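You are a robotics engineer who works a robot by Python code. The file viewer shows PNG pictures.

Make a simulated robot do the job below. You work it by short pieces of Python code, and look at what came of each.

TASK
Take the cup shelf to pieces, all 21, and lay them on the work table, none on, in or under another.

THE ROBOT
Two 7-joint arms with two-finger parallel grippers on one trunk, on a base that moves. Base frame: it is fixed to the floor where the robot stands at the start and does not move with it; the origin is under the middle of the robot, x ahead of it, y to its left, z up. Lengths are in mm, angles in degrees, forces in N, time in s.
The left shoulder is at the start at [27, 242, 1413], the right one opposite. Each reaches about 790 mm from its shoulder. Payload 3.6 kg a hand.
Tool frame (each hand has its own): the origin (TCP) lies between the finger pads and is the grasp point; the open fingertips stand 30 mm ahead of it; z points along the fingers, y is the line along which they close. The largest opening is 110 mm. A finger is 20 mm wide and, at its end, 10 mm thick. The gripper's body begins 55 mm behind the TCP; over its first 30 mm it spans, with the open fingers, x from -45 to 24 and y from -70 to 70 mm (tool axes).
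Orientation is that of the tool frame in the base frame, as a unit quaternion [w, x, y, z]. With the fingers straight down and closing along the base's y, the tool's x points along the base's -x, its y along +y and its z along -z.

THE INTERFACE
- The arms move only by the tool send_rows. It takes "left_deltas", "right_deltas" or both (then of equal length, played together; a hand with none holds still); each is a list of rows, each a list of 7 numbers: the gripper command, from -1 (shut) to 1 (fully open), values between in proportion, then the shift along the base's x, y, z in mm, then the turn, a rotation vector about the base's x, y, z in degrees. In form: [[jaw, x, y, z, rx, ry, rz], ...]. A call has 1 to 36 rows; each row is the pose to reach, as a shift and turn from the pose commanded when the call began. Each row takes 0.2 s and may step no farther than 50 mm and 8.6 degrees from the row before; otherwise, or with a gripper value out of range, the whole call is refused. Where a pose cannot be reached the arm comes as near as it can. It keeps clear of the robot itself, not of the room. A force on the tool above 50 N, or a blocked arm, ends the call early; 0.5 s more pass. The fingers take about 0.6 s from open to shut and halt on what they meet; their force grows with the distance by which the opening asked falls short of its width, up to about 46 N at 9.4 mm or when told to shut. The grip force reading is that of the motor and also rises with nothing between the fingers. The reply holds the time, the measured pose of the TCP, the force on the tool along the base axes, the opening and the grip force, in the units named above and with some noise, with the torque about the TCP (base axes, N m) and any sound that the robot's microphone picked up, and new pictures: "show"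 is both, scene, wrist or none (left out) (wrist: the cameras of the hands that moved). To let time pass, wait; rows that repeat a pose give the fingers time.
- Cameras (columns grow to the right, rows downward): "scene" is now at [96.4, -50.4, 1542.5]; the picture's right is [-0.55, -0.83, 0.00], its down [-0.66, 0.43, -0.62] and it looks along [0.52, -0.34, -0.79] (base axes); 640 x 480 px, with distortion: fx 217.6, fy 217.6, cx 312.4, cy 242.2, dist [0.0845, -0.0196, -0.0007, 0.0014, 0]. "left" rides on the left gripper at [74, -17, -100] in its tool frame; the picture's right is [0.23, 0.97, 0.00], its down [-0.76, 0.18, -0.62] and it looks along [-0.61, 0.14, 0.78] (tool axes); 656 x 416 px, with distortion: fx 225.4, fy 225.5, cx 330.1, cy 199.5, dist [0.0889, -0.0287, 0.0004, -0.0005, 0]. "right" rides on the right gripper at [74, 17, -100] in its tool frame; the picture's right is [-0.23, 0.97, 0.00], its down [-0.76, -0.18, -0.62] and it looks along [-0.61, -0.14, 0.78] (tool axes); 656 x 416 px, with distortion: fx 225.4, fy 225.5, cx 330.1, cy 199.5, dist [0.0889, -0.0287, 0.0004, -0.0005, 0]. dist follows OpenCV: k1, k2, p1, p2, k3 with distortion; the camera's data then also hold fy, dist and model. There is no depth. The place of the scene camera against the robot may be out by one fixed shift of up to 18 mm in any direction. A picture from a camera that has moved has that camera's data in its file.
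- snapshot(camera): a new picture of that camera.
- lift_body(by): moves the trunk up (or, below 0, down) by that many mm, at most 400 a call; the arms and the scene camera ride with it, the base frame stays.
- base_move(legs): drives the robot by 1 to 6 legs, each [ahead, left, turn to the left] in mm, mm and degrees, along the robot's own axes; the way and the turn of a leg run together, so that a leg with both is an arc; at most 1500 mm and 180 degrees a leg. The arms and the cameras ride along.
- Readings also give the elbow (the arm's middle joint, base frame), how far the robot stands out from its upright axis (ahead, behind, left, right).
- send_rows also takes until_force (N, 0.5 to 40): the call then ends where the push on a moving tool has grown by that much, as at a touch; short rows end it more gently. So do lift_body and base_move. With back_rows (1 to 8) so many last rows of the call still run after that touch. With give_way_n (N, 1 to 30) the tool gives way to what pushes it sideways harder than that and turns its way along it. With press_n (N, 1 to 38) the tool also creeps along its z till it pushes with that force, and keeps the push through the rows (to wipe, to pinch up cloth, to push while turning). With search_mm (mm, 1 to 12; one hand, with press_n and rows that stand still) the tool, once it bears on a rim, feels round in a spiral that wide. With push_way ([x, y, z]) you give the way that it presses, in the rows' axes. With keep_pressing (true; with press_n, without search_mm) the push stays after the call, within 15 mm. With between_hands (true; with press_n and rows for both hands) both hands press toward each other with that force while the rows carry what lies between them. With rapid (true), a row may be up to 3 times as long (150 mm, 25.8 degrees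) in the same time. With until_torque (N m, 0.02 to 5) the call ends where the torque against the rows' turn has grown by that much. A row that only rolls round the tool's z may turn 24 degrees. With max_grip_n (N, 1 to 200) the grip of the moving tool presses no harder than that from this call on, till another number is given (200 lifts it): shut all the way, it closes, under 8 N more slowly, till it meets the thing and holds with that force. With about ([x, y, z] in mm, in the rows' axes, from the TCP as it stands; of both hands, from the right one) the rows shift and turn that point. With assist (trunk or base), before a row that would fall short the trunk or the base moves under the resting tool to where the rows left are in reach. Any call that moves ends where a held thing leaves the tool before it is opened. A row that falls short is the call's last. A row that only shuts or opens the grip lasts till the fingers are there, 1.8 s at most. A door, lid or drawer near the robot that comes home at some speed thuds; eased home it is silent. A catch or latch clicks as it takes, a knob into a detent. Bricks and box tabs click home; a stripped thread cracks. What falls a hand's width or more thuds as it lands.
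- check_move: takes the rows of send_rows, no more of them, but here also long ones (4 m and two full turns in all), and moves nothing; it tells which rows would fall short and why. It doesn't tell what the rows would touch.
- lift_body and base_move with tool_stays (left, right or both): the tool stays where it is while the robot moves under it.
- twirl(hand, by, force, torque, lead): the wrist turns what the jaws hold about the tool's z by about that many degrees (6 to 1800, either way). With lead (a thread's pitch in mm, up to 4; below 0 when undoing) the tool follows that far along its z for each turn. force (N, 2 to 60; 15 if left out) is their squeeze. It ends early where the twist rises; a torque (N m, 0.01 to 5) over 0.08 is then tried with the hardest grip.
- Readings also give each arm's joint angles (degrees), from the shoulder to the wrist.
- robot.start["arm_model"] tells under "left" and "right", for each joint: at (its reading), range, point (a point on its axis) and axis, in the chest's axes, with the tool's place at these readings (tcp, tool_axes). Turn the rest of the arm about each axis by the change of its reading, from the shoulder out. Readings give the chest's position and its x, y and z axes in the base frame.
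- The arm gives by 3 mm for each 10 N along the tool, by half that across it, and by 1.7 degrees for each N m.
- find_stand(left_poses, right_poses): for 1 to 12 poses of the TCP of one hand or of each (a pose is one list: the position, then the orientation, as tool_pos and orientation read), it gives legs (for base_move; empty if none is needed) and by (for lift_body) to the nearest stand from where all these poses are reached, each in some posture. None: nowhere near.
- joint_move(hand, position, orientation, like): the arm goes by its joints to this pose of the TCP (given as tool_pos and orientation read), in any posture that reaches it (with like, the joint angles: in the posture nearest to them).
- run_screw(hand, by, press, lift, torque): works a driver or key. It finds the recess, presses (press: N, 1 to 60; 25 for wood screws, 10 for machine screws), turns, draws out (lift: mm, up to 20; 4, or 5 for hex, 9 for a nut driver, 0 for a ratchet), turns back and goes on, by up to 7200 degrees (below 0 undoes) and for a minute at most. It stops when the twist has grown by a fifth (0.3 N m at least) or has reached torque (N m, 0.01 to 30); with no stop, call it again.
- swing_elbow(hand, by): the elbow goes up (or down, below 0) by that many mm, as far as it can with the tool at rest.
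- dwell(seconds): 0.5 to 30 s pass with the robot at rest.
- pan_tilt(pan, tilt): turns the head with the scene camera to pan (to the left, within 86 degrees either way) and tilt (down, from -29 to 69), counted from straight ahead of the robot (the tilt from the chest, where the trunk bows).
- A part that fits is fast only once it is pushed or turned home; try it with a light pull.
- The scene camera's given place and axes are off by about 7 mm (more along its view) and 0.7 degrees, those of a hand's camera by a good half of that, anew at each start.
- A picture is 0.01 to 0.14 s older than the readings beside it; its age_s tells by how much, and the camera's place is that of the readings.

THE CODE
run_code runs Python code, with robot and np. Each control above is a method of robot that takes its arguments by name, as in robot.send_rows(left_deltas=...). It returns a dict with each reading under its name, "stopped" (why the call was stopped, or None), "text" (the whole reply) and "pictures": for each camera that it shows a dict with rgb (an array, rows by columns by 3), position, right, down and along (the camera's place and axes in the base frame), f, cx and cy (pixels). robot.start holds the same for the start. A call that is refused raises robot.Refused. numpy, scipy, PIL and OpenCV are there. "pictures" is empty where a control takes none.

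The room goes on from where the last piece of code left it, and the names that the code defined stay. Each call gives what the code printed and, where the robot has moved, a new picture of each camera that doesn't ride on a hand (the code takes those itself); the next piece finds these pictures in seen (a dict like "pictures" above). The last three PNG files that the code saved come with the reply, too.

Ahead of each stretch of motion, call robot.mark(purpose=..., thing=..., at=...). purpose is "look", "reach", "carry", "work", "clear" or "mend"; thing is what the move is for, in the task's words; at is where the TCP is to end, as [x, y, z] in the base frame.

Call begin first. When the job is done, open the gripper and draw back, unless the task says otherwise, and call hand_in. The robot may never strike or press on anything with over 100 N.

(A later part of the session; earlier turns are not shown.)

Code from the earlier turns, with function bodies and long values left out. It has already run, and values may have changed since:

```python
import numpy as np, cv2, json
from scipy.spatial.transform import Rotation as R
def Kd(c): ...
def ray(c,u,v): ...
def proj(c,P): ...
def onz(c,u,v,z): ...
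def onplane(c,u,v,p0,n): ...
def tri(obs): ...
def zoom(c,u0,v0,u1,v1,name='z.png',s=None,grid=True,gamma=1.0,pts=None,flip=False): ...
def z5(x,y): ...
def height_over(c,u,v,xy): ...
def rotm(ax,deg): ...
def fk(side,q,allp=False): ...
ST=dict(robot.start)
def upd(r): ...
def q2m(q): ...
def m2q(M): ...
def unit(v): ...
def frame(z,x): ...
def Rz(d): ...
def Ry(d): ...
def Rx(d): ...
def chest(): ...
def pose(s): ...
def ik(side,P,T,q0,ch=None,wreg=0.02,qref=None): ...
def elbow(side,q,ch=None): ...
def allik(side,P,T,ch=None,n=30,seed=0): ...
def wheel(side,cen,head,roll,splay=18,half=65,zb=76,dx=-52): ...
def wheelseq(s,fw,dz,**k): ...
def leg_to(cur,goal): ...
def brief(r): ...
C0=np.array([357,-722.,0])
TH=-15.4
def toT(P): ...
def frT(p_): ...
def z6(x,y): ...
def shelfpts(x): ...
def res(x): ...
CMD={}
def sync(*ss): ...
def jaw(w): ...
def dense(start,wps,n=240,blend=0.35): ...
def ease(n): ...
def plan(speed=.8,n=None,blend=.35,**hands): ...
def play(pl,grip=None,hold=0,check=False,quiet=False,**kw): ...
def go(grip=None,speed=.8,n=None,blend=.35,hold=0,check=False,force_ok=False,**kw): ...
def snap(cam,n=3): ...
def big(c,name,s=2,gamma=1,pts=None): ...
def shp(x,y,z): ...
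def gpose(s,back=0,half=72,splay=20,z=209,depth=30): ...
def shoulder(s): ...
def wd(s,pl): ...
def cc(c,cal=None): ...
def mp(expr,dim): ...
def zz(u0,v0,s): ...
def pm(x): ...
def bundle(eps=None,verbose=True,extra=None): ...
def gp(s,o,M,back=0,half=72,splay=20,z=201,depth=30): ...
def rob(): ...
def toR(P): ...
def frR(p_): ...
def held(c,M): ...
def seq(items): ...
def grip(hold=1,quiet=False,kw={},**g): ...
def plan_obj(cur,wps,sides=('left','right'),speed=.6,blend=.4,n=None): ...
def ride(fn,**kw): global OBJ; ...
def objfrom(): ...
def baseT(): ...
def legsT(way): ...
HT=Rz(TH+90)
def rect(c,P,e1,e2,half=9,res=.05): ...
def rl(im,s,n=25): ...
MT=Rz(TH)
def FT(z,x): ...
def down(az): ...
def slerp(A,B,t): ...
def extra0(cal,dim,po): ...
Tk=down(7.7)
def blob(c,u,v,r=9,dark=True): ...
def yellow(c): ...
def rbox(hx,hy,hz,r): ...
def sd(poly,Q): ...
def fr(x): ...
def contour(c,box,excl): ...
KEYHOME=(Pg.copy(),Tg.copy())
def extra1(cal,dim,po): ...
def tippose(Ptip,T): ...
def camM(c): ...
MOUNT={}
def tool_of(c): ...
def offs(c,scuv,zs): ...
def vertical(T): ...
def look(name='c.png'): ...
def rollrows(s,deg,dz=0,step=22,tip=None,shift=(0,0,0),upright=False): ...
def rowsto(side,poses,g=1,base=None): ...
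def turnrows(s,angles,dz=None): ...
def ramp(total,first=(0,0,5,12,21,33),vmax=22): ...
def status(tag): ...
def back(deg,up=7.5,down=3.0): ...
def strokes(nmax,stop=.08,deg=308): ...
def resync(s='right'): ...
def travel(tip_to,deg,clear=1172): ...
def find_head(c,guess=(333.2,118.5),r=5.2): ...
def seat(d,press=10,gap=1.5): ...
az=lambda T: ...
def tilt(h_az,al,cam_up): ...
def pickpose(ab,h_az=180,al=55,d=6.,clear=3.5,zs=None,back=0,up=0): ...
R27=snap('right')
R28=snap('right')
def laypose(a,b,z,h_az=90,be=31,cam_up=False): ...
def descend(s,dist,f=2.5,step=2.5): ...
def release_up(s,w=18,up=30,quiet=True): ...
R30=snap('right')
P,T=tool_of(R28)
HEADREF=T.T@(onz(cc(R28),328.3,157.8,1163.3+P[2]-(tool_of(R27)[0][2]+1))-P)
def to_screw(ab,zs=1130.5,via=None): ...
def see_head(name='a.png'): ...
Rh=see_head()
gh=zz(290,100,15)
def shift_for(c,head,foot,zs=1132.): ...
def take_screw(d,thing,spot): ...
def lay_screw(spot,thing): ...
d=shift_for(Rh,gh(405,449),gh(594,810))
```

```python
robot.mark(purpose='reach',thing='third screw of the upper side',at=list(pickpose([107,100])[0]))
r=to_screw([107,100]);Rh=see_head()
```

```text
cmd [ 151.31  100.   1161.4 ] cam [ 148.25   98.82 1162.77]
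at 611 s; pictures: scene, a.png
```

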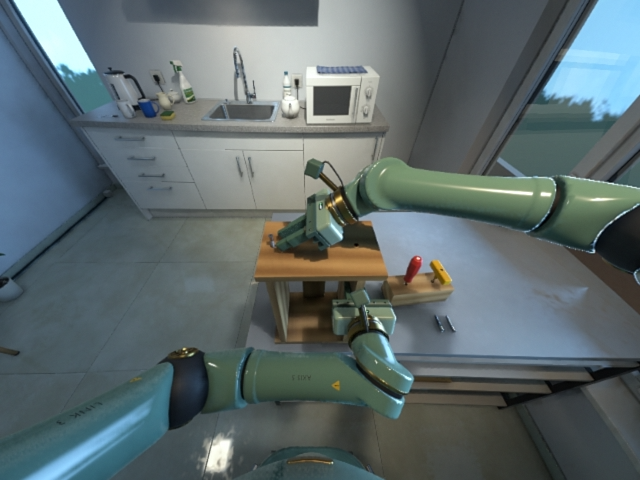

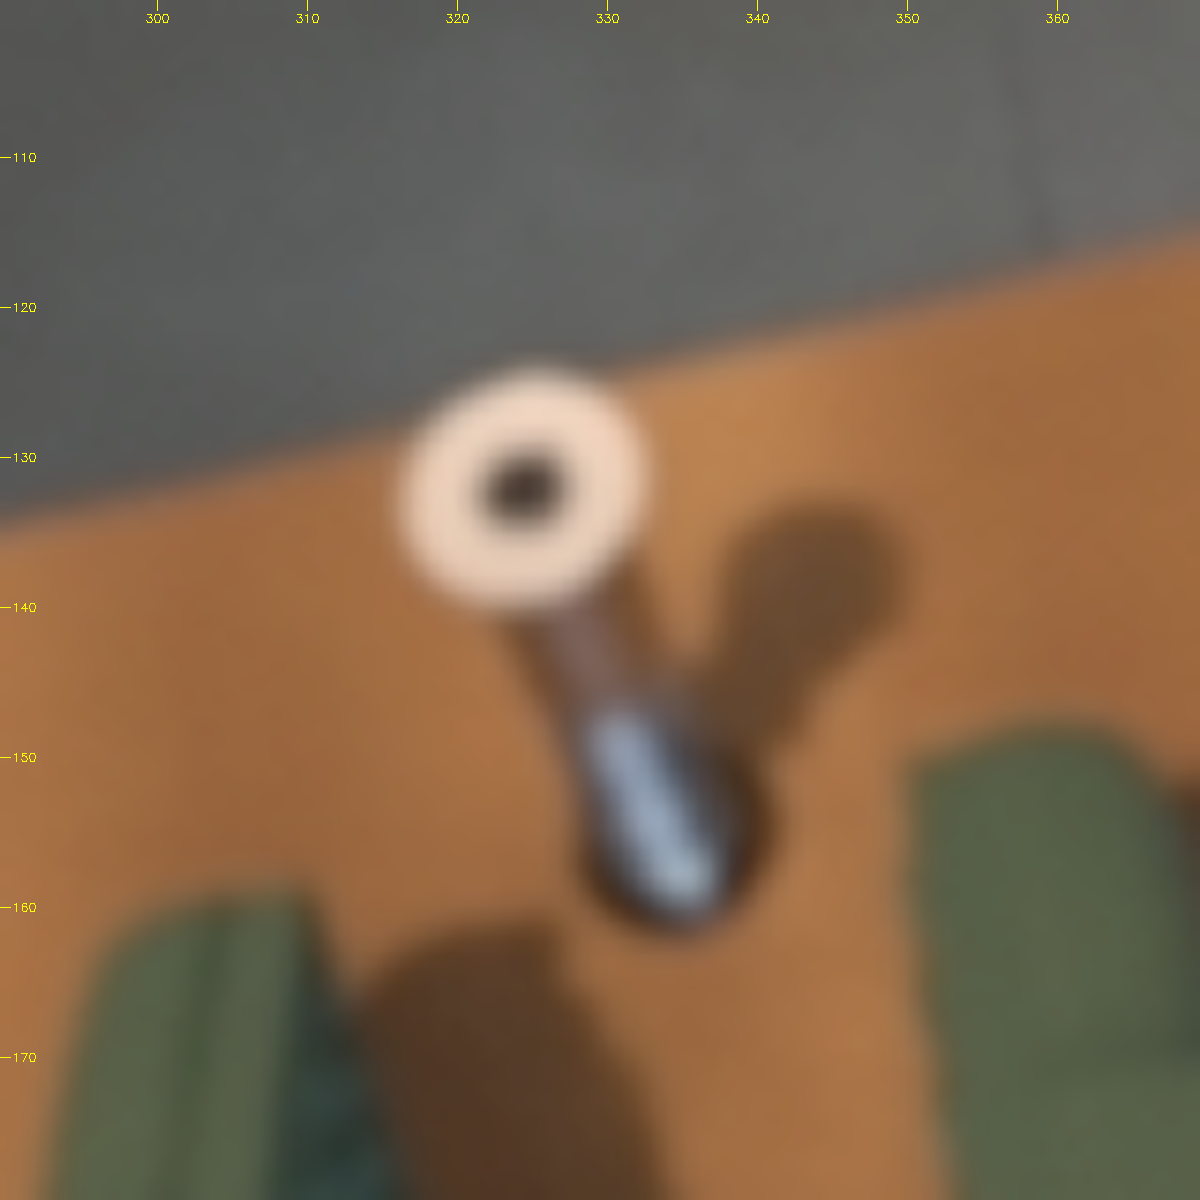

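```python
d=shift_for(Rh,gh(523,490),gh(678,840));print(Rz(-TH)@d)
if take_screw(d,'third screw of the upper side',(546,72)): lay_screw((546,72),'third screw of the upper side')
L4=snap('left');big(cc(L4),'a.png',gamma=.7)
```

```text
head [ 105.28   96.95 1162.8 ] foot [ 106.46   98.1  1132.  ]
[-18.52  -0.31  -2.16]
width 5.9 [0.2, 0.7, 0.1]
None [0.4, -0.7, -0.2] 5.9
t=621.6 stopped=stopped in row 5 (right hand): the force on the tool changed by as much as was asked; the commanded pose now lies on the row's line, as far along as the tool got
L p=[648.2, -746.3, 1035.9] F=[-1.8, 1.9, -2.1] M=[-0.9, -0.03, -0.28] w=15.9 g=46.0 q=[39, -4, -88, 92, 2, -117, -56]
R p=[898.4, -804.0, 831.4] F=[0.3, 0.4, 0.1] M=[-0.01, 0.01, -0.01] w=5.9 g=22.9 q=[48, 58, -96, 93, 26, -41, 91]
right joints allow a turn about the tool's z of: [180.0, -310.0]
stopped in row 5 (right hand): the force on the tool changed by as much as was asked; the commanded pose now lies on the row's line, as far along as the tool got
corner [543.84  71.89 800.7 ] width 5.9
at 624 s; pictures: scene, b.png, c.png, a.png
```

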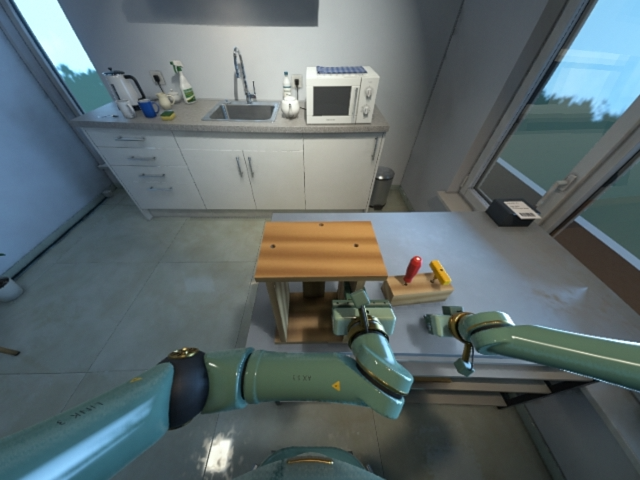

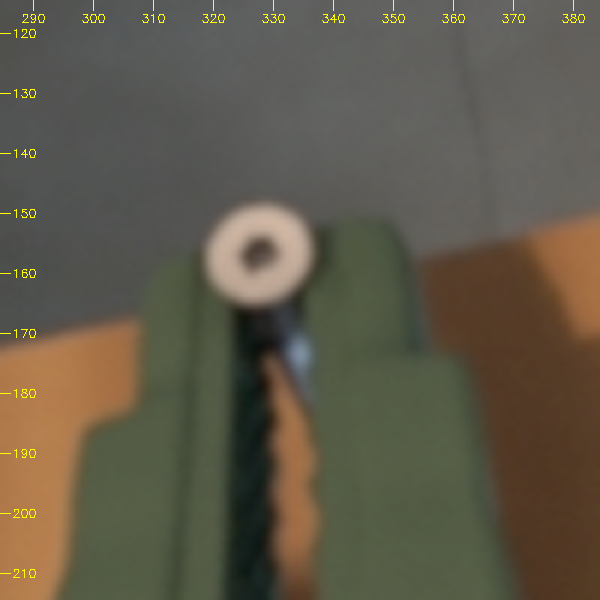

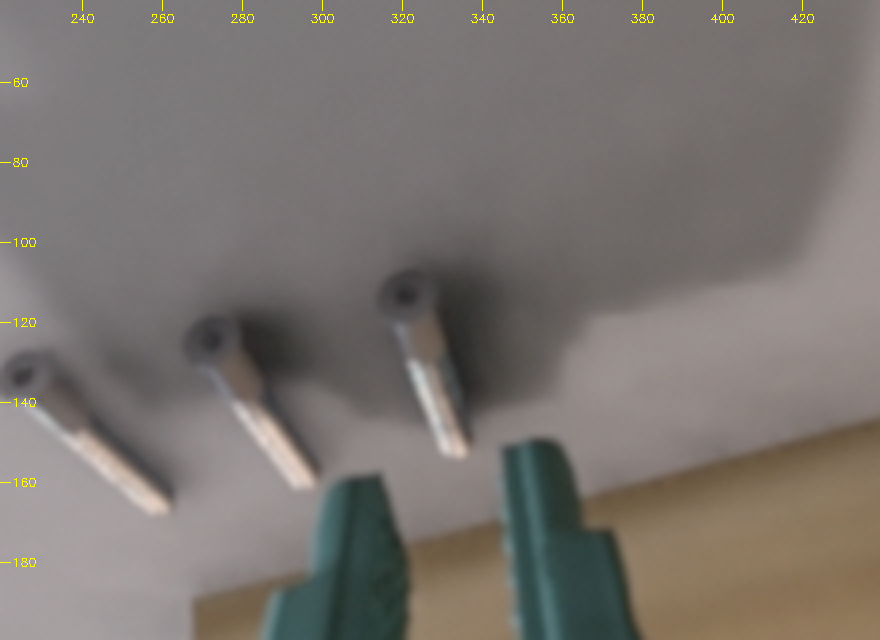

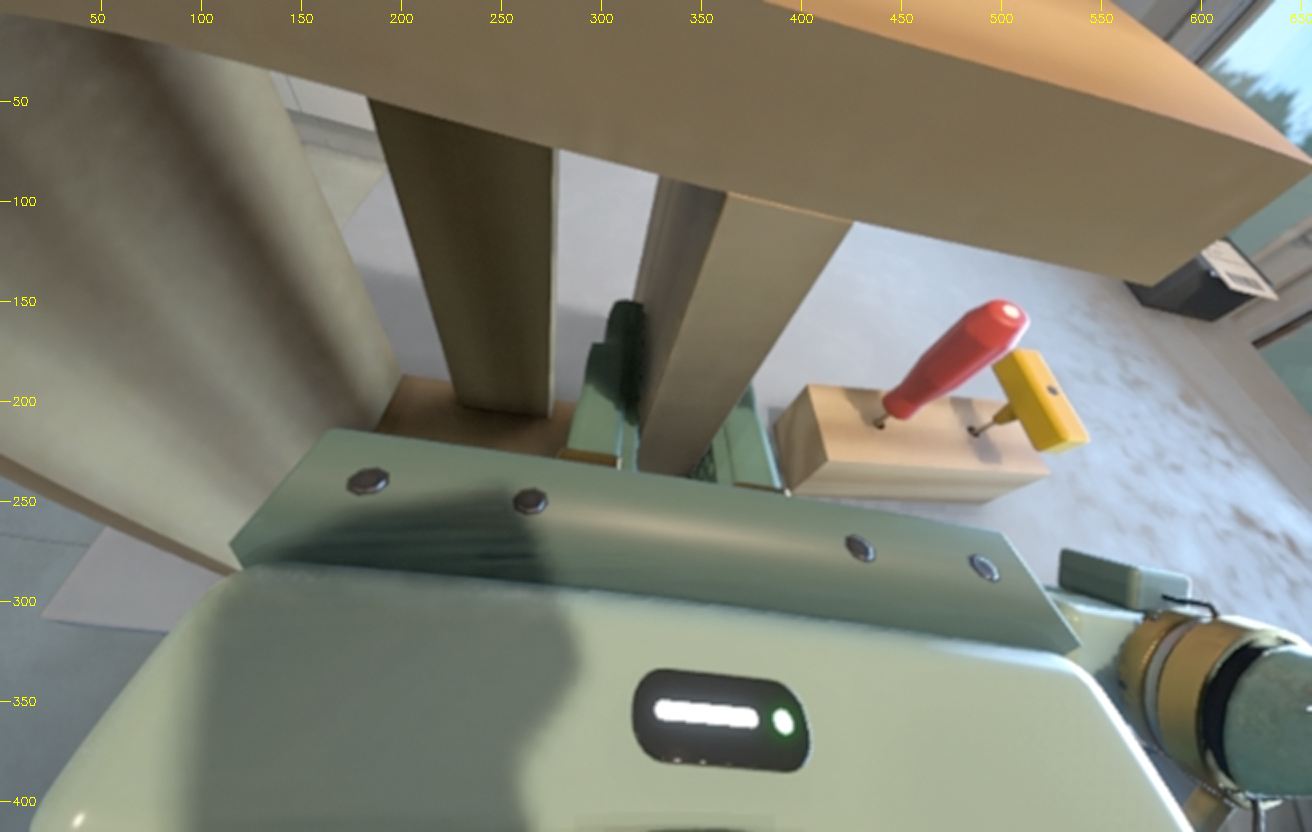

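```python
print('table corner',toT(onz(cc(L4),20,309.5,801)),'edge',toT(onz(cc(L4),80,315.5,801)))
CEN=np.array([80,0,125.7])
M0=HT@Rz(1.3)@Rx(90);c0=frT([207.6,100.3,966]);o0=c0-M0@CEN
PR,TR=gp('right',o0,M0,half=68,splay=15,z=203.6,depth=25);print(toT(PR),'left in shelf frame',M0.T@(pose('left')[0]-o0),M0.T@(CMD['left'][0]-o0),np.degrees(R.from_matrix(pose('left')[1]@CMD['left'][1].T).as_rotvec()))
P,T=CMD['right'];pre=PR-HT[:,0]*72
wr=[(frT([520,10,900]),slerp(T,TR,.45)),(frT([380,-30,898]),TR),(pre,TR),(PR,TR)]
prof=[(90,207,100,978),(80,205,100,999),(65,202,99,1019),(50,200,99,1024),(25,196,98,1015),(0,192,98,1002),(-30,188,97,1006),(-52,185,95,1020),(-70,182,94,1011),(-82,180,93,993),(-90,180,93,978)]
FL=[(frT([a,b,z]),HT@Rz(1.3*max(0,th)/90)@Rx(th)) for th,a,b,z in prof]
rel={'left':(M0.T@(CMD['left'][0]-c0),M0.T@CMD['left'][1]),'right':(M0.T@(PR-c0),M0.T@TR)}
sq={s:[(c+M@rel[s][0],M@rel[s][1]) for c,M in FL] for s in rel}
print(robot.check_move(left_deltas=rowsto('left',[CMD['left']]*len(wr)+sq['left'],-1,CMD['left']),right_deltas=rowsto('right',wr+sq['right'],-1,CMD['right']))['text'])
```

```text
table corner [  2.95   0.15 801.  ] edge [ 60.71   0.9  801.  ]
[286.73  47.08 898.  ] left in shelf frame [ 31.81  69.9  204.22] [ 31.93  69.91 203.48] [ 2.97 -0.73  0.98]
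right hand would fall short: row 12, 13, 14, 15 (row 12: the arm would meet the robot's body; short by 26.0 mm and 13.0 degrees; the last pose is in reach with the trunk moved by -300.0 mm; with assist the robot looks for a place from which the rows are in reach)
at 624 s; pictures: scene
```

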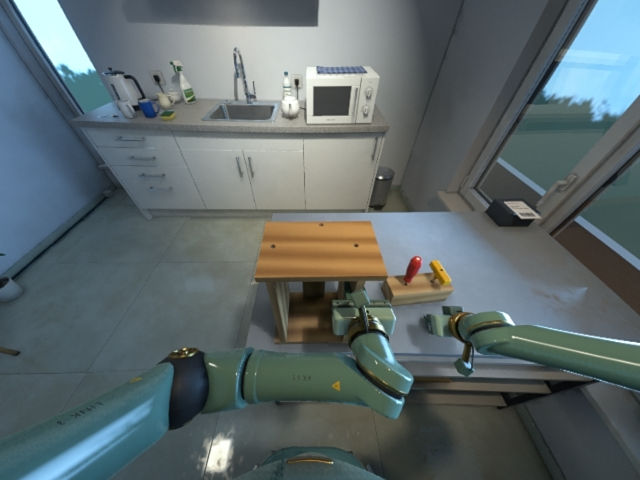

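```python
def flipseq(af,bf):
    out=[]
    for th,a,b,z in prof:
        f_=(90-th)/180;out.append((frT([207.6+(af-207.6)*f_,100.3+(bf-100.3)*f_**2,z]),HT@Rz(1.3*max(0,th)/90)@Rx(th)))
    return out
for af,bf in[(195,95),(207,95),(220,95),(235,95)]:
    FL=flipseq(af,bf);sq={s:[(c+M@rel[s][0],M@rel[s][1]) for c,M in FL] for s in rel}
    print(af,robot.check_move(left_deltas=rowsto('left',[CMD['left']]*len(wr)+sq['left'],-1,CMD['left']),right_deltas=rowsto('right',wr+sq['right'],-1,CMD['right']))['text'])
```

```text
195 right hand would fall short: row 12, 13, 14, 15 (row 12: the arm would meet the robot's body; short by 18.0 mm and 10.0 degrees; the last pose is in reach with the trunk moved by 150.0 mm; with assist the robot looks for a place from which the rows are in reach)
207 right hand would fall short: row 12, 13, 14, 15 (row 12: the arm would meet the robot's body; short by 13.0 mm and 7.0 degrees; the last pose is in reach with the trunk moved by 150.0 mm; with assist the robot looks for a place from which the rows are in reach)
220 right hand would fall short: row 12, 13, 14, 15 (row 12: the arm would meet the robot's body; short by 8.0 mm and 5.0 degrees; the last pose is in reach with the trunk moved by 100.0 mm; with assist the robot looks for a place from which the rows are in reach)
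235 right hand would fall short: row 13, 14, 15 (row 13: the arm would meet the robot's body; short by 35.0 mm and 21.0 degrees; the last pose is in reach with the trunk moved by 100.0 mm; with assist the robot looks for a place from which the rows are in reach)
at 624 s; pictures: scene
```

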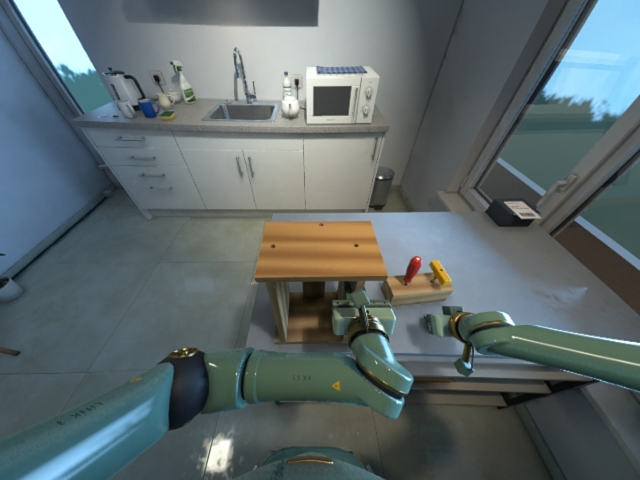

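```python
def trial(af,bf,splay,depth,half):
    PR,TR=gp('right',o0,M0,half=half,splay=splay,z=203.6,depth=depth);pre=PR-HT[:,0]*(depth+47)
    P,T=CMD['right'];wr=[(frT([520,10,900]),slerp(T,TR,.45)),(frT([380,-30,898]),TR),(pre,TR),(PR,TR)]
    rel['right']=(M0.T@(PR-c0),M0.T@TR)
    FL=flipseq(af,bf);sq={s:[(c+M@rel[s][0],M@rel[s][1]) for c,M in FL] for s in rel}
    return robot.check_move(left_deltas=rowsto('left',[CMD['left']]*len(wr)+sq['left'],-1,CMD['left']),right_deltas=rowsto('right',wr+sq['right'],-1,CMD['right']))['text'][:150],wr
for a in[(207,100,20,30,72),(207,100,17,30,66),(180,125,15,25,68),(180,145,15,25,68),(200,125,15,25,68),(200,145,15,25,68)]: print(a,trial(*a)[0])
```

```text
(207, 100, 20, 30, 72) every row is in reach
(207, 100, 17, 30, 66) every row is in reach
(180, 125, 15, 25, 68) every row is in reach
(180, 145, 15, 25, 68) every row is in reach
(200, 125, 15, 25, 68) every row is in reach
(200, 145, 15, 25, 68) every row is in reach
at 624 s; pictures: scene
```

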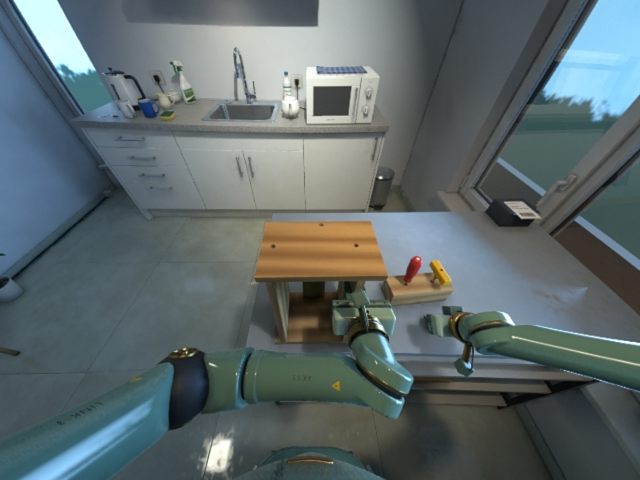

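```python
for a in[(195,97,18,30,66),(200,98,18,30,66),(207,98,18,30,66),(207,100,17,30,66)]:
    t,wr=trial(*a);print(a,t)
    if 'every' in t: break
BEST=a
robot.mark(purpose='reach',thing='top board of the cup shelf',at=list(wr[-1][0]))
r=go(right=wr[:3],grip={'right':jaw(50)},speed=.8,quiet=True)
R31=snap('right');edge=[o0+M0@np.array([0,y,z]) for y in range(-140,141,20) for z in(195.5,212)]
big(cc(R31),'b.png',pts=edge,gamma=.7);print(toT(R31['position']))
```

```text
(195, 97, 18, 30, 66) right hand would fall short: row 13 (row 13: the arm would meet the robot's body; short by 30.0 mm and 17.0 degrees; the last pose is in reach with th
(200, 98, 18, 30, 66) every row is in reach
[270.91 -98.6  797.7 ]
at 628 s; pictures: scene, b.png
```

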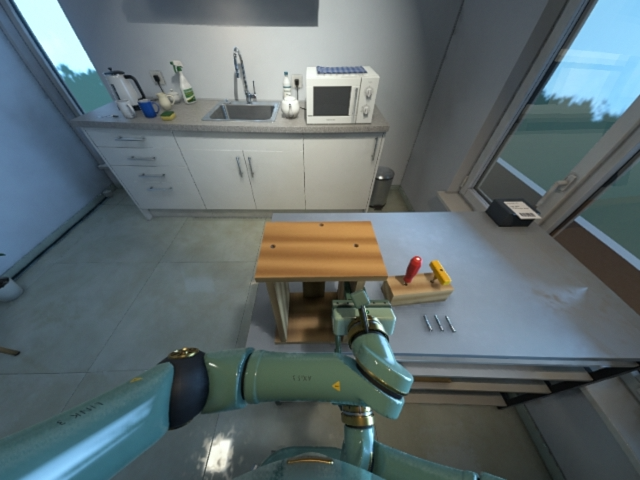

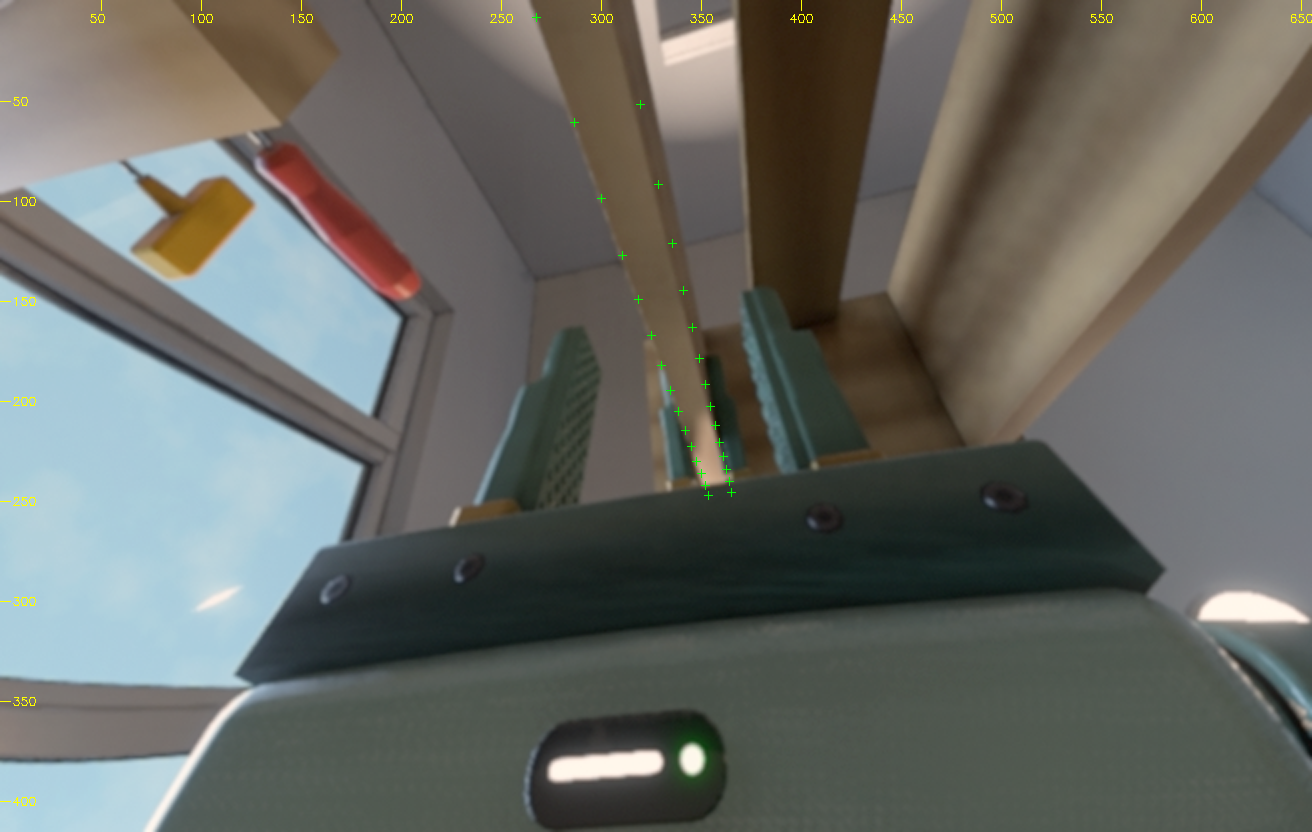

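```python
r=go(right=wr[3:],grip={'right':jaw(36)},speed=.45,quiet=True)
r=grip(right=-1,kw=dict(max_grip_n=200))
OBJ=(c0,M0);FL=flipseq(200,98)
pl=plan_obj(OBJ,FL,speed=.6,blend=.5);print(len(pl['left']),play(pl,check=True))
```

```text
t=630.0 stopped=None
L p=[648.5, -748.2, 1036.8] F=[2.1, 1.7, -2.8] M=[-0.84, -0.05, -0.23] w=15.9 g=45.9 q=[39, -4, -88, 92, 2, -117, -56]
R p=[647.4, -748.5, 899.8] F=[-1.9, -1.5, 2.9] M=[-0.08, 0.14, -0.11] w=15.7 g=46.0 q=[19, 14, -80, 62, -68, -98, 163]
right joints allow a turn about the tool's z of: [10.0, -360.0]
45 every row is in reach
at 630 s; pictures: scene
```

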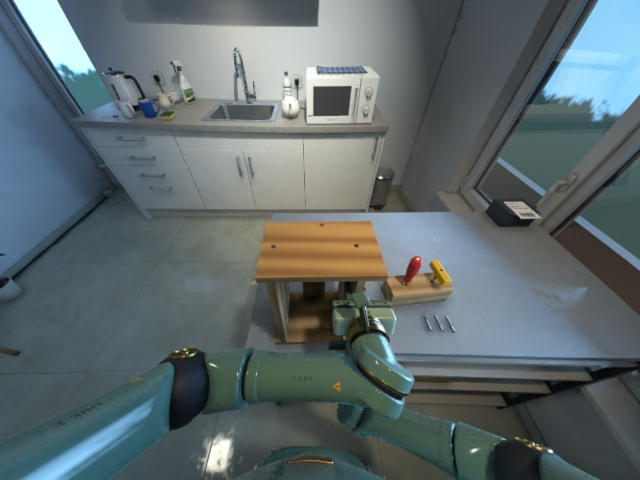

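```python
robot.mark(purpose='carry',thing='cup shelf',at=list(FL[-1][0]+FL[-1][1]@rel['right'][0]))
r=play(plan_obj(OBJ,FL[:7],speed=.62,blend=.5));OBJ=FL[6]
L5=snap('left');big(cc(L5),'b.png',gamma=.7)
```

```text
t=636.3 stopped=None
L p=[470.8, -701.6, 1037.5] F=[-5.5, 2.3, -12.6] M=[-1.15, 0.44, 0.11] w=15.9 g=45.9 q=[16, 34, -70, 112, -61, -66, 58]
R p=[584.5, -732.8, 1101.4] F=[4.5, -2.5, -10.7] M=[0.05, 0.69, -0.06] w=15.7 g=46.2 q=[53, 30, -96, 128, -2, -101, 1]
left joints allow a turn about the tool's z of: [300.0, -120.0]
right joints allow a turn about the tool's z of: [240.0, -250.0]
at 636 s; pictures: scene, b.png
```

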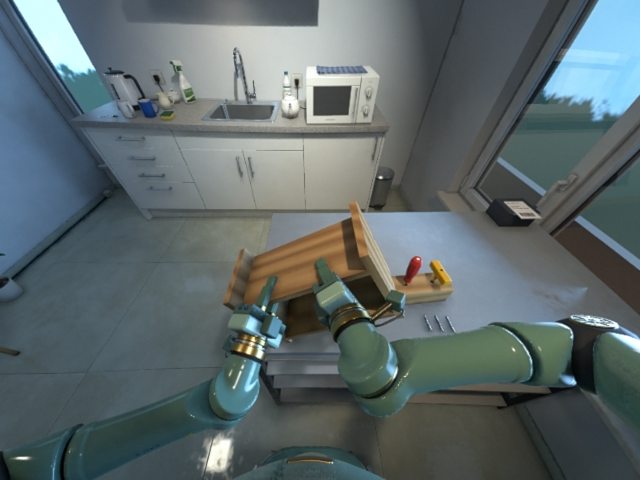

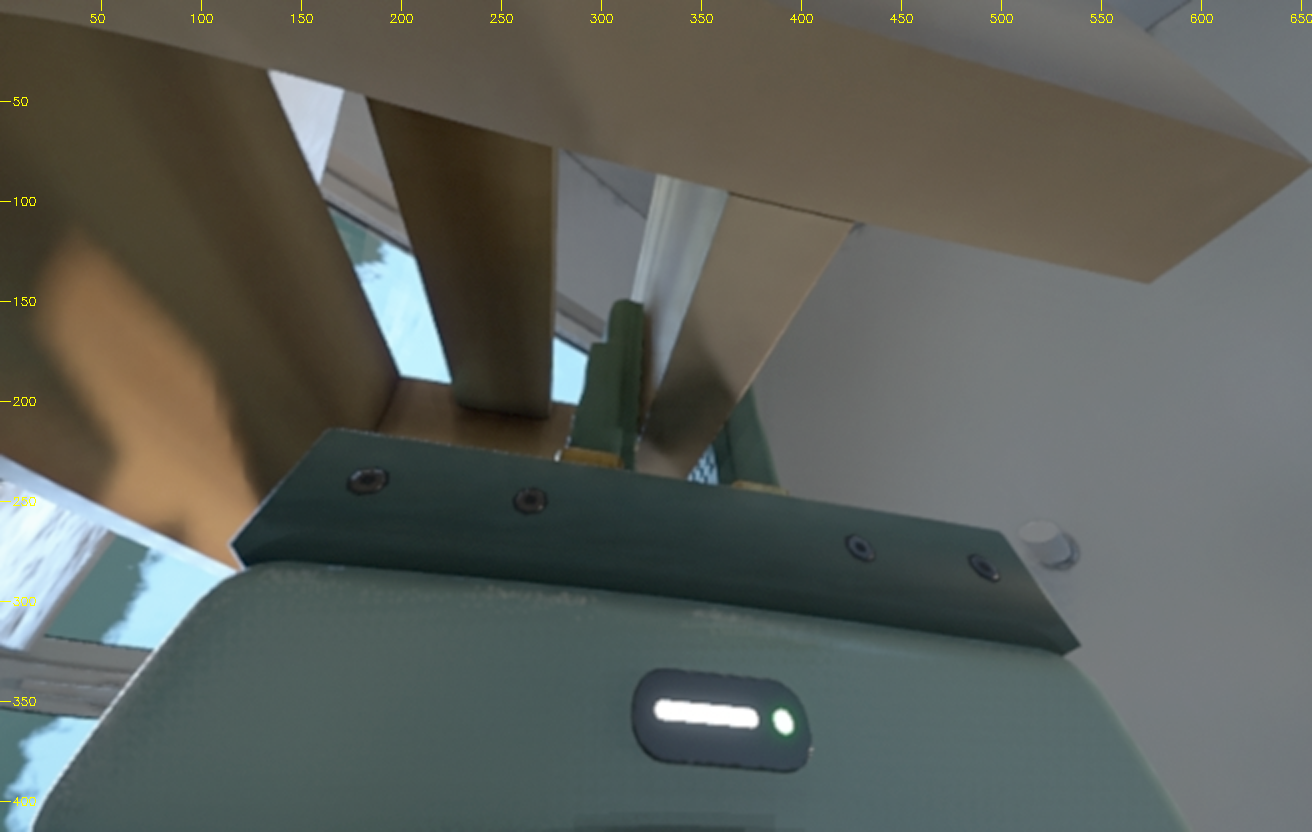

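```python
pl=plan_obj(OBJ,FL[7:],speed=.55,blend=.5);t=play(pl,check=True);print(t)
if 'short' not in t:
    r=play(pl,hold=1);OBJ=FL[-1]
    L6=snap('left');big(cc(L6),'b.png',gamma=.7);print(toT(L6['position']))
```

```text
every row is in reach
t=639.8 stopped=None
L p=[485.2, -708.1, 905.9] F=[-6.5, -4.1, -16.8] M=[0.28, 0.34, -0.27] w=15.9 g=46.0 q=[10, 8, -63, 61, -88, -87, 157]
R p=[490.1, -706.5, 1042.5] F=[7.0, 3.9, -5.1] M=[-0.57, 0.99, 0.25] w=15.7 g=45.9 q=[53, 1, -100, 102, 25, -128, -38]
left joints allow a turn about the tool's z of: [330.0, -10.0]
right joints allow a turn about the tool's z of: [190.0, -180.0]
[136.64 -25.74 804.9 ]
at 640 s; pictures: scene, b.png
```

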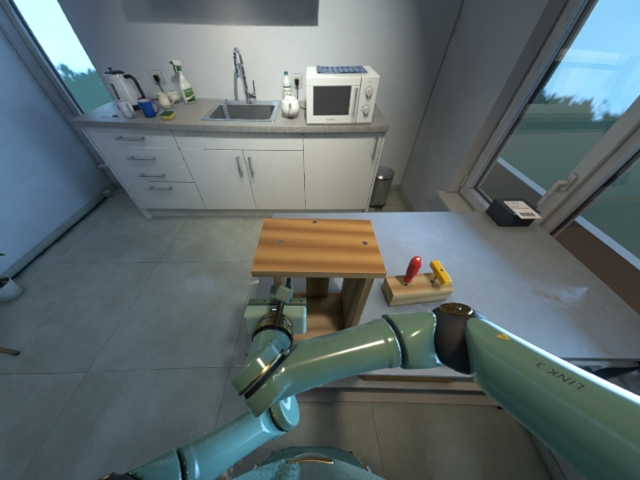

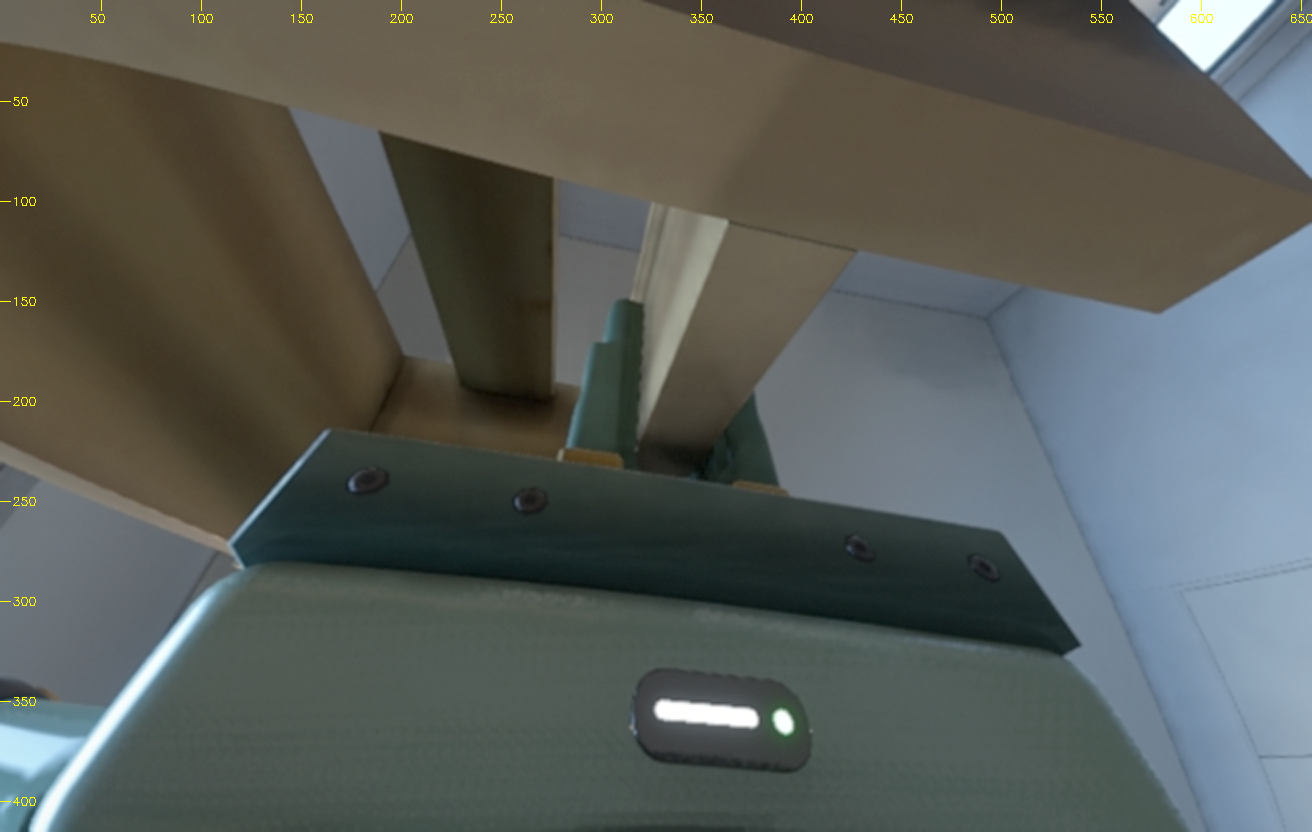

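```python
t=(frT([200,98,966.5]),HT@Rx(-90))
r=play(plan_obj(OBJ,[t],n=5),hold=2); OBJ=t
for s in('left','right'): print(s,toT(pose(s)[0]),pose(s)[0]-CMD[s][0],np.degrees(R.from_matrix(pose(s)[1]@CMD[s][1].T).as_rotvec()))
```

```text
t=641.5 stopped=None
L p=[487.4, -708.9, 896.5] F=[-2.6, -1.3, -14.4] M=[0.55, -0.44, -0.12] w=15.9 g=46.4 q=[11, 5, -62, 56, -88, -90, 162]
R p=[487.1, -707.5, 1031.8] F=[0.5, 0.3, 2.0] M=[-0.49, 0.2, 0.23] w=15.7 g=46.0 q=[53, 1, -101, 100, 24, -127, -38]
left joints allow a turn about the tool's z of: [330.0, -10.0]
right joints allow a turn about the tool's z of: [190.0, -180.0]
left [122.24  47.26 896.5 ] [-0.69 -2.58 -0.09] [-0.91  0.44 -1.01]
right [ 121.58   48.53 1031.8 ] [-0.36  0.65 -0.7 ] [-0.38  0.16  0.31]
at 642 s; pictures: scene
```

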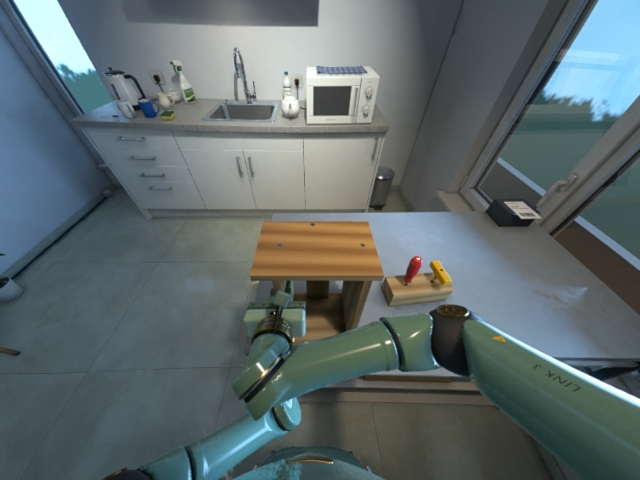

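```python
r=play({'left':[(CMD['left'][0]-[0,0,2.4],CMD['left'][1])]*2,'right':[(CMD['right'][0]-[0,0,.5],CMD['right'][1])]*2})
robot.mark(purpose='clear',thing='top board of the cup shelf',at=list(CMD['right'][0]-HT[:,0]*75))
r=grip(right=jaw(44))
P,T=CMD['right'];print(az(T))
w=[(P-HT[:,0]*70+[0,0,20],T),(frT([300,-40,1090]),slerp(T,Tk,.3)),(frT([480,30,1080]),slerp(T,Tk,.7)),(frT([575,150,1040]),Tk),(frT([575,191,985]),Tk)]
print(go(right=w,check=True));print(wd('right',plan(right=w)['right']))
```

```text
t=642.0 stopped=None
L p=[487.9, -708.1, 895.0] F=[-4.0, -2.0, -11.3] M=[0.55, -0.46, -0.19] w=15.9 g=46.2 q=[11, 5, -62, 55, -89, -90, 163]
R p=[488.3, -707.8, 1030.9] F=[-0.2, 1.8, 1.8] M=[-0.32, 0.14, 0.35] w=15.7 g=46.4 q=[53, 1, -101, 99, 23, -127, -38]
left joints allow a turn about the tool's z of: [330.0, -10.0]
right joints allow a turn about the tool's z of: [190.0, -180.0]
t=642.8 stopped=None
L p=[488.2, -708.1, 895.7] F=[-3.2, -1.4, -8.0] M=[0.25, -0.39, -0.06] w=15.9 g=46.1 q=[11, 5, -62, 55, -88, -90, 162]
R p=[488.7, -707.8, 1030.4] F=[0.0, 0.2, 0.3] M=[0.0, 0.0, 0.0] w=44.1 g=0.0 q=[53, 0, -101, 99, 23, -128, -37]
right joints allow a turn about the tool's z of: [190.0, -180.0]
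89.99999999999996
right hand would fall short: row 3, 4, 5, 6, 7, 8, 9, 10, 11, 12, 13, 14, 15, 16, 17, 18 (row 3: the arm would meet the robot's body; short by 7.0 mm and 0.0 degrees; another posture of the arm reaches the last pose; with assist the robot looks for a place from which the rows are in reach)
[431. 424. 413. 398. 372. 340. 308. 278. 256. 242. 240. 244. 255. 272. 298. 333. 375. 419. 465. 504. 527. 543. 552. 555.]
at 643 s; pictures: scene
```

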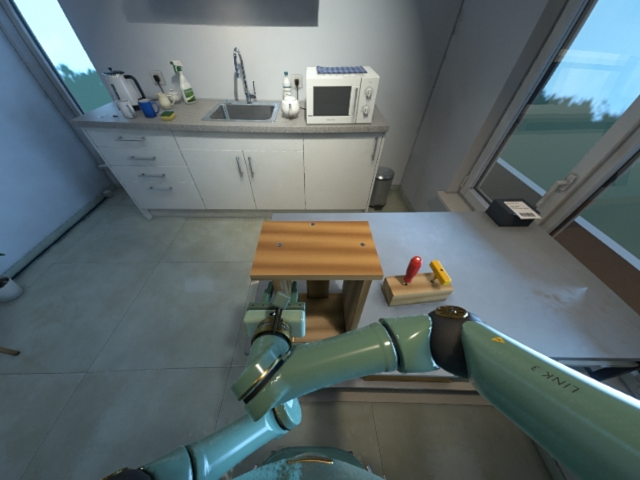

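```python
P,T=CMD['right'];ax=MT[:,0]
for pit in(-15,0,15,30):
  for dz in(-20,30):
    for yaw in(0,20):
        T1=Rz(yaw)@rotm(ax,-pit)@T
        t=go(right=[(P-HT[:,0]*64+[0,0,dz],T1)],check=True)
        print(pit,dz,yaw,np.degrees(np.arcsin(-T1[2,2])).round(0),t[:130].replace('right hand would fall short',''))
```

```text
-15 -20 0 3.0 every row is in reach
-15 -20 20 3.0 every row is in reach
-15 30 0 3.0 : row 3, 4, 5 (row 3: the arm would meet the robot's body; short by 14.0 mm and 3.0 degrees; the last p
-15 30 20 3.0 : row 3, 4, 5, 6 (row 3: the arm would meet the robot's body; short by 4.0 mm and 2.0 degrees; the last
0 -20 0 18.0 : row 3, 4 (row 3: the arm would meet the robot's body; short by 19.0 mm and 0.0 degrees; the last pose
0 -20 20 18.0 : row 3, 4, 5 (row 3: the arm would meet the robot's body; short by 8.0 mm and 2.0 degrees; the last po
0 30 0 18.0 : row 2, 3, 4 (row 2: the arm would meet the robot's body; short by 7.0 mm and 0.0 degrees; the last po
0 30 20 18.0 : row 3, 4, 5 (row 3: the arm would meet the robot's body; short by 21.0 mm and 6.0 degrees; the last p
15 -20 0 33.0 : row 3, 4, 5 (row 3: the arm would meet the robot's body; short by 5.0 mm and 1.0 degrees; the last po
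15 -20 20 33.0 : row 4, 5, 6 (row 4: the arm would meet the robot's body; short by 18.0 mm and 7.0 degrees; the last p
15 30 0 33.0 : row 3, 4, 5 (row 3: the arm would meet the robot's body; short by 17.0 mm and 4.0 degrees; the last p
15 30 20 33.0 : row 3, 4, 5, 6 (row 3: the arm would meet the robot's body; short by 10.0 mm and 4.0 degrees; the las
30 -20 0 48.0 every row is in reach
30 -20 20 48.0 every row is in reach
30 30 0 48.0 every row is in reach
30 30 20 48.0 : row 4, 5, 6, 7, 8 (row 4: the arm would meet the robot's body; short by 5.0 mm and 3.0 degrees; anoth
at 643 s; pictures: scene
```

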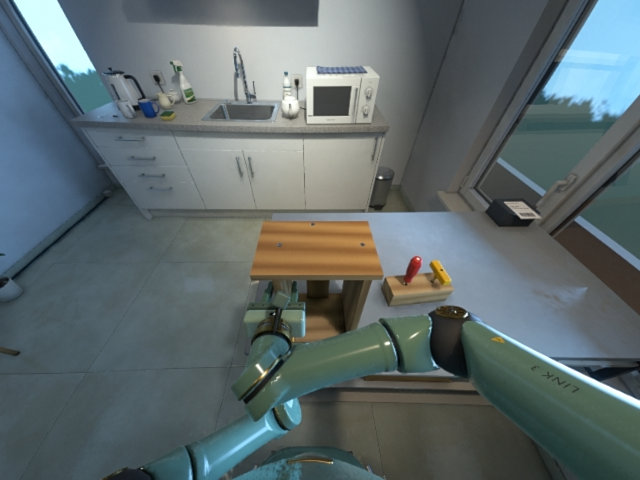

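```python
T1=rotm(ax,-30)@T
w=[(P-HT[:,0]*66+[0,0,-10],T1),(frT([340,-18,985]),T1),(frT([490,30,1030]),slerp(T1,Tk,.55)),(frT([575,150,1030]),Tk),(frT([575,191,985]),Tk)]
pl=plan(right=w,speed=.85,blend=.2);n=len(pl['right']);print(wd('right',pl['right']))
pl['left']=[(CMD['left'][0]-[0,0,1.3*min(1,(i+1)/3)],CMD['left'][1]) for i in range(n)]
t=play(pl,check=True);print(t)
if 'short' not in t:
    robot.mark(purpose='reach',thing='hex key',at=list(KEYHOME[0]))
    r=play(pl,grip={'right':list(np.interp(np.arange(n),[0,n*.5,n*.85],[jaw(44),jaw(44),jaw(104)]))},hold=1)
    R32=snap('right');zoom(cc(R32),255,85,405,205,'c.png',gamma=.9)
```

```text
[432. 428. 422. 414. 406. 398. 387. 364. 338. 316. 298. 287. 281. 279. 281. 285. 292. 303. 321. 347. 379. 413. 448. 481. 508. 528. 543. 552. 555.]
right hand would fall short: row 8, 9, 10, 11, 12, 13, 14, 15, 16, 17 (row 8: the arm would meet the robot's body; short by 33.0 mm and 1.0 degrees; another posture of the arm reaches the last pose; with assist the robot looks for a place from which the rows are in reach)
at 643 s; pictures: scene
```

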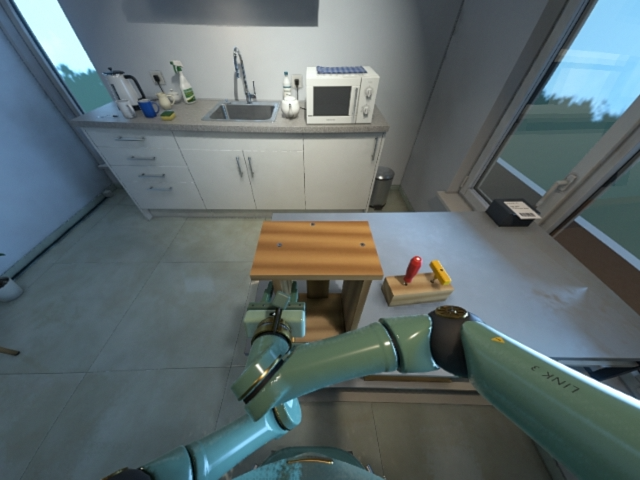

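```python
def boxpts(lo,hi,st=12):
    g=[np.linspace(l,h,max(2,int(np.ceil((h-l)/st))+1)) for l,h in zip(lo,hi)];A=np.stack(np.meshgrid(*g,indexing='ij'),-1).reshape(-1,3)
    return A[(np.isclose(A,lo)|np.isclose(A,hi)).any(1)]
def handpts(s,w,fingers=True):
    sg=1 if s=='right' else -1;pos,Mm=MOUNT[s]
    Pp=[boxpts([-25,-max(60,w/2+15),-85],[24,max(60,w/2+15),-55]),boxpts([-45,-25,-92],[-24,25,-55]),boxpts([-28,-60,-108],[28,60,-85]),boxpts([-15,-15,-28],[15,15,3],10)@Mm.T+pos]
    th=np.linspace(0,2*np.pi,20,endpoint=False)
    for z,r_ in[(-115,43),(-135,43),(-160,46),(-190,52),(-220,42),(-240,15)]: Pp.append(np.stack([r_*np.cos(th),r_*np.sin(th),0*th+z],1))
    if fingers:
        for k in(-1,1):
            for z0,z1,t_ in[(10,30,10),(-55,10,16)]:
                y=sorted([k*w/2,k*(w/2+t_)]);Pp.append(boxpts([-10,y[0],z0],[10,y[1],z1],8))
    return np.concatenate(Pp)
OBST={'table':([0,0,700],[1140,632,801]),'block':([425,134,801],[632,236,866]),'driver':([470,164,866],[504,198,995]),'key':([560,150,866],[590,232,935])}
def shelf_boxes(a0,b0,flip=True):
    """flipped shelf: a0,b0 = left front corner of the sides"""
    return {'lowside':([a0,b0,801],[a0+251,b0+160,817.5]),'topside':([a0,b0,1114.5],[a0+251,b0+160,1131]),'board1':([a0+39.3,b0,817],[a0+55.8,b0+160,1115]),'board2':([a0+217.8,b0,817],[a0+234.3,b0+160,1115]),'rail':([a0+102.6,b0+143.5,817],[a0+171,b0+160,1115])}
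OBST.update(shelf_boxes(74.3,17))
def clear(s,pl,w,skip=(),fingers=True,extra=None):
    H=handpts(s,w,fingers)
    if extra is not None: H=np.concatenate([H,extra])
    out={}
    for i,(P,T) in enumerate(pl):
        Q=((H@T.T+P)-C0)@MT
        for n,(lo,hi) in OBST.items():
            if n in skip: continue
            q=np.maximum(np.array(lo)-Q,Q-np.array(hi));d=(np.linalg.norm(np.maximum(q,0),axis=1)+np.minimum(q.max(1),0)).min()
            if n not in out or d<out[n][0]: out[n]=(round(float(d)),i)
    return {k:v for k,v in sorted(out.items(),key=lambda kv:kv[1][0]) if v[0]<40}
for b2,fr_,z2 in[(-35,.4,1020),(-45,.55,1020),(-55,.7,1020),(-45,.55,1060)]:
    w=[(P-HT[:,0]*66+[0,0,-10],T1),(frT([170,b2,z2]),slerp(T1,Tk,fr_)),(frT([390,-45,1020]),slerp(T1,Tk,.85)),(frT([575,130,1035]),Tk),(frT([575,191,985]),Tk)]
    pl=plan(right=w,speed=.85,blend=.25);print(b2,fr_,z2,play(pl,check=True)[:140],clear('right',pl['right'],44))
```

```text
-35 0.4 1020 every row is in reach {'board2': (8, 15), 'board1': (9, 7), 'topside': (12, 15), 'key': (20, 28)}
-45 0.55 1020 every row is in reach {'board1': (11, 7), 'topside': (12, 17), 'board2': (12, 16), 'key': (20, 29)}
-55 0.7 1020 every row is in reach {'board2': (10, 19), 'topside': (11, 19), 'board1': (12, 8), 'key': (20, 32)}
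-45 0.55 1060 every row is in reach {'board2': (8, 17), 'topside': (11, 17), 'board1': (11, 7), 'key': (20, 30)}
at 643 s; pictures: scene
```

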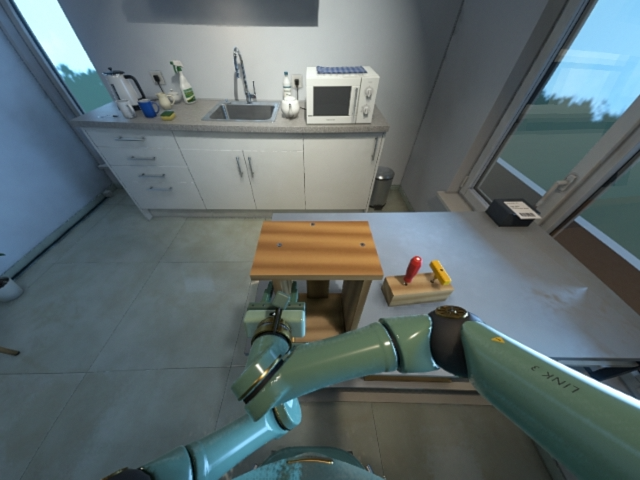

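```python
w=[(P-HT[:,0]*68+[0,0,-10],T1),(frT([170,-56,1020]),slerp(T1,Tk,.55)),(frT([390,-62,1020]),slerp(T1,Tk,.85)),(frT([575,130,1035]),Tk),(frT([575,191,985]),Tk)]
pl=plan(right=w,speed=.85,blend=.25);n=len(pl['right']);print(clear('right',pl['right'],44))
pl['left']=[(CMD['left'][0]-[0,0,1.3*min(1,(i+1)/3)],CMD['left'][1]) for i in range(n)]
t=play(pl,check=True);print(t)
if 'short' not in t:
    robot.mark(purpose='reach',thing='hex key',at=list(KEYHOME[0]))
    r=play(pl,grip={'right':list(np.interp(np.arange(n),[0,n*.65,n*.85],[jaw(44),jaw(44),jaw(104)]))},hold=1)
    R32=snap('right');zoom(cc(R32),255,85,405,205,'c.png',gamma=.9)
```

```text
{'board1': (12, 6), 'key': (20, 30), 'board2': (23, 17), 'topside': (26, 17)}
right hand would fall short: row 11, 12, 13, 14, 15, 16, 17, 18, 19, 20, 21, 22, 23, 24, 25, 26, 27 (row 11: the arm would meet the robot's body; short by 3.0 mm and 3.0 degrees; another posture of the arm reaches the last pose; with assist the robot looks for a place from which the rows are in reach)
at 643 s; pictures: scene
```

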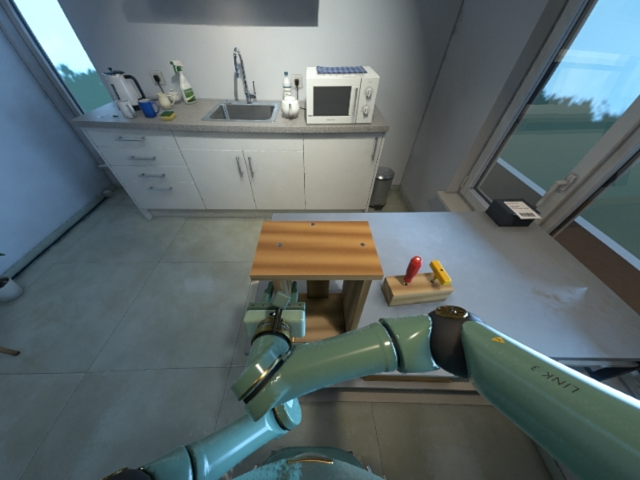

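```python
w=[(P-HT[:,0]*66+[0,0,-10],T1),(frT([170,-46,1020]),slerp(T1,Tk,.55)),(frT([390,-54,1020]),slerp(T1,Tk,.85)),(frT([575,130,1035]),Tk),(frT([575,191,985]),Tk)]
pl=plan(right=w,speed=.85,blend=.25);n=len(pl['right']);print(clear('right',pl['right'],44))
pl['left']=[(CMD['left'][0]-[0,0,1.3*min(1,(i+1)/3)],CMD['left'][1]) for i in range(n)]
t=play(pl,check=True);print(t)
if 'short' not in t:
    robot.mark(purpose='reach',thing='hex key',at=list(KEYHOME[0]))
    r=play(pl,grip={'right':list(np.interp(np.arange(n),[0,n*.65,n*.85],[jaw(44),jaw(44),jaw(104)]))},hold=1)
    R32=snap('right');zoom(cc(R32),255,85,405,205,'c.png',gamma=.9)
```

```text
{'board1': (11, 7), 'board2': (14, 17), 'topside': (17, 17), 'key': (20, 30)}
every row is in reach
t=649.7 stopped=None
L p=[488.4, -708.1, 895.2] F=[-2.0, -1.3, -6.1] M=[0.44, -0.46, -0.14] w=15.9 g=46.2 q=[11, 5, -62, 55, -88, -90, 162]
R p=[963.1, -690.9, 984.4] F=[-0.3, -0.1, 0.8] M=[-0.01, 0.01, -0.01] w=103.9 g=0.0 q=[61, 39, -58, 57, 97, -104, -53]
left joints allow a turn about the tool's z of: [330.0, -10.0]
right joints allow a turn about the tool's z of: [220.0, -120.0]
at 650 s; pictures: scene, c.png
```

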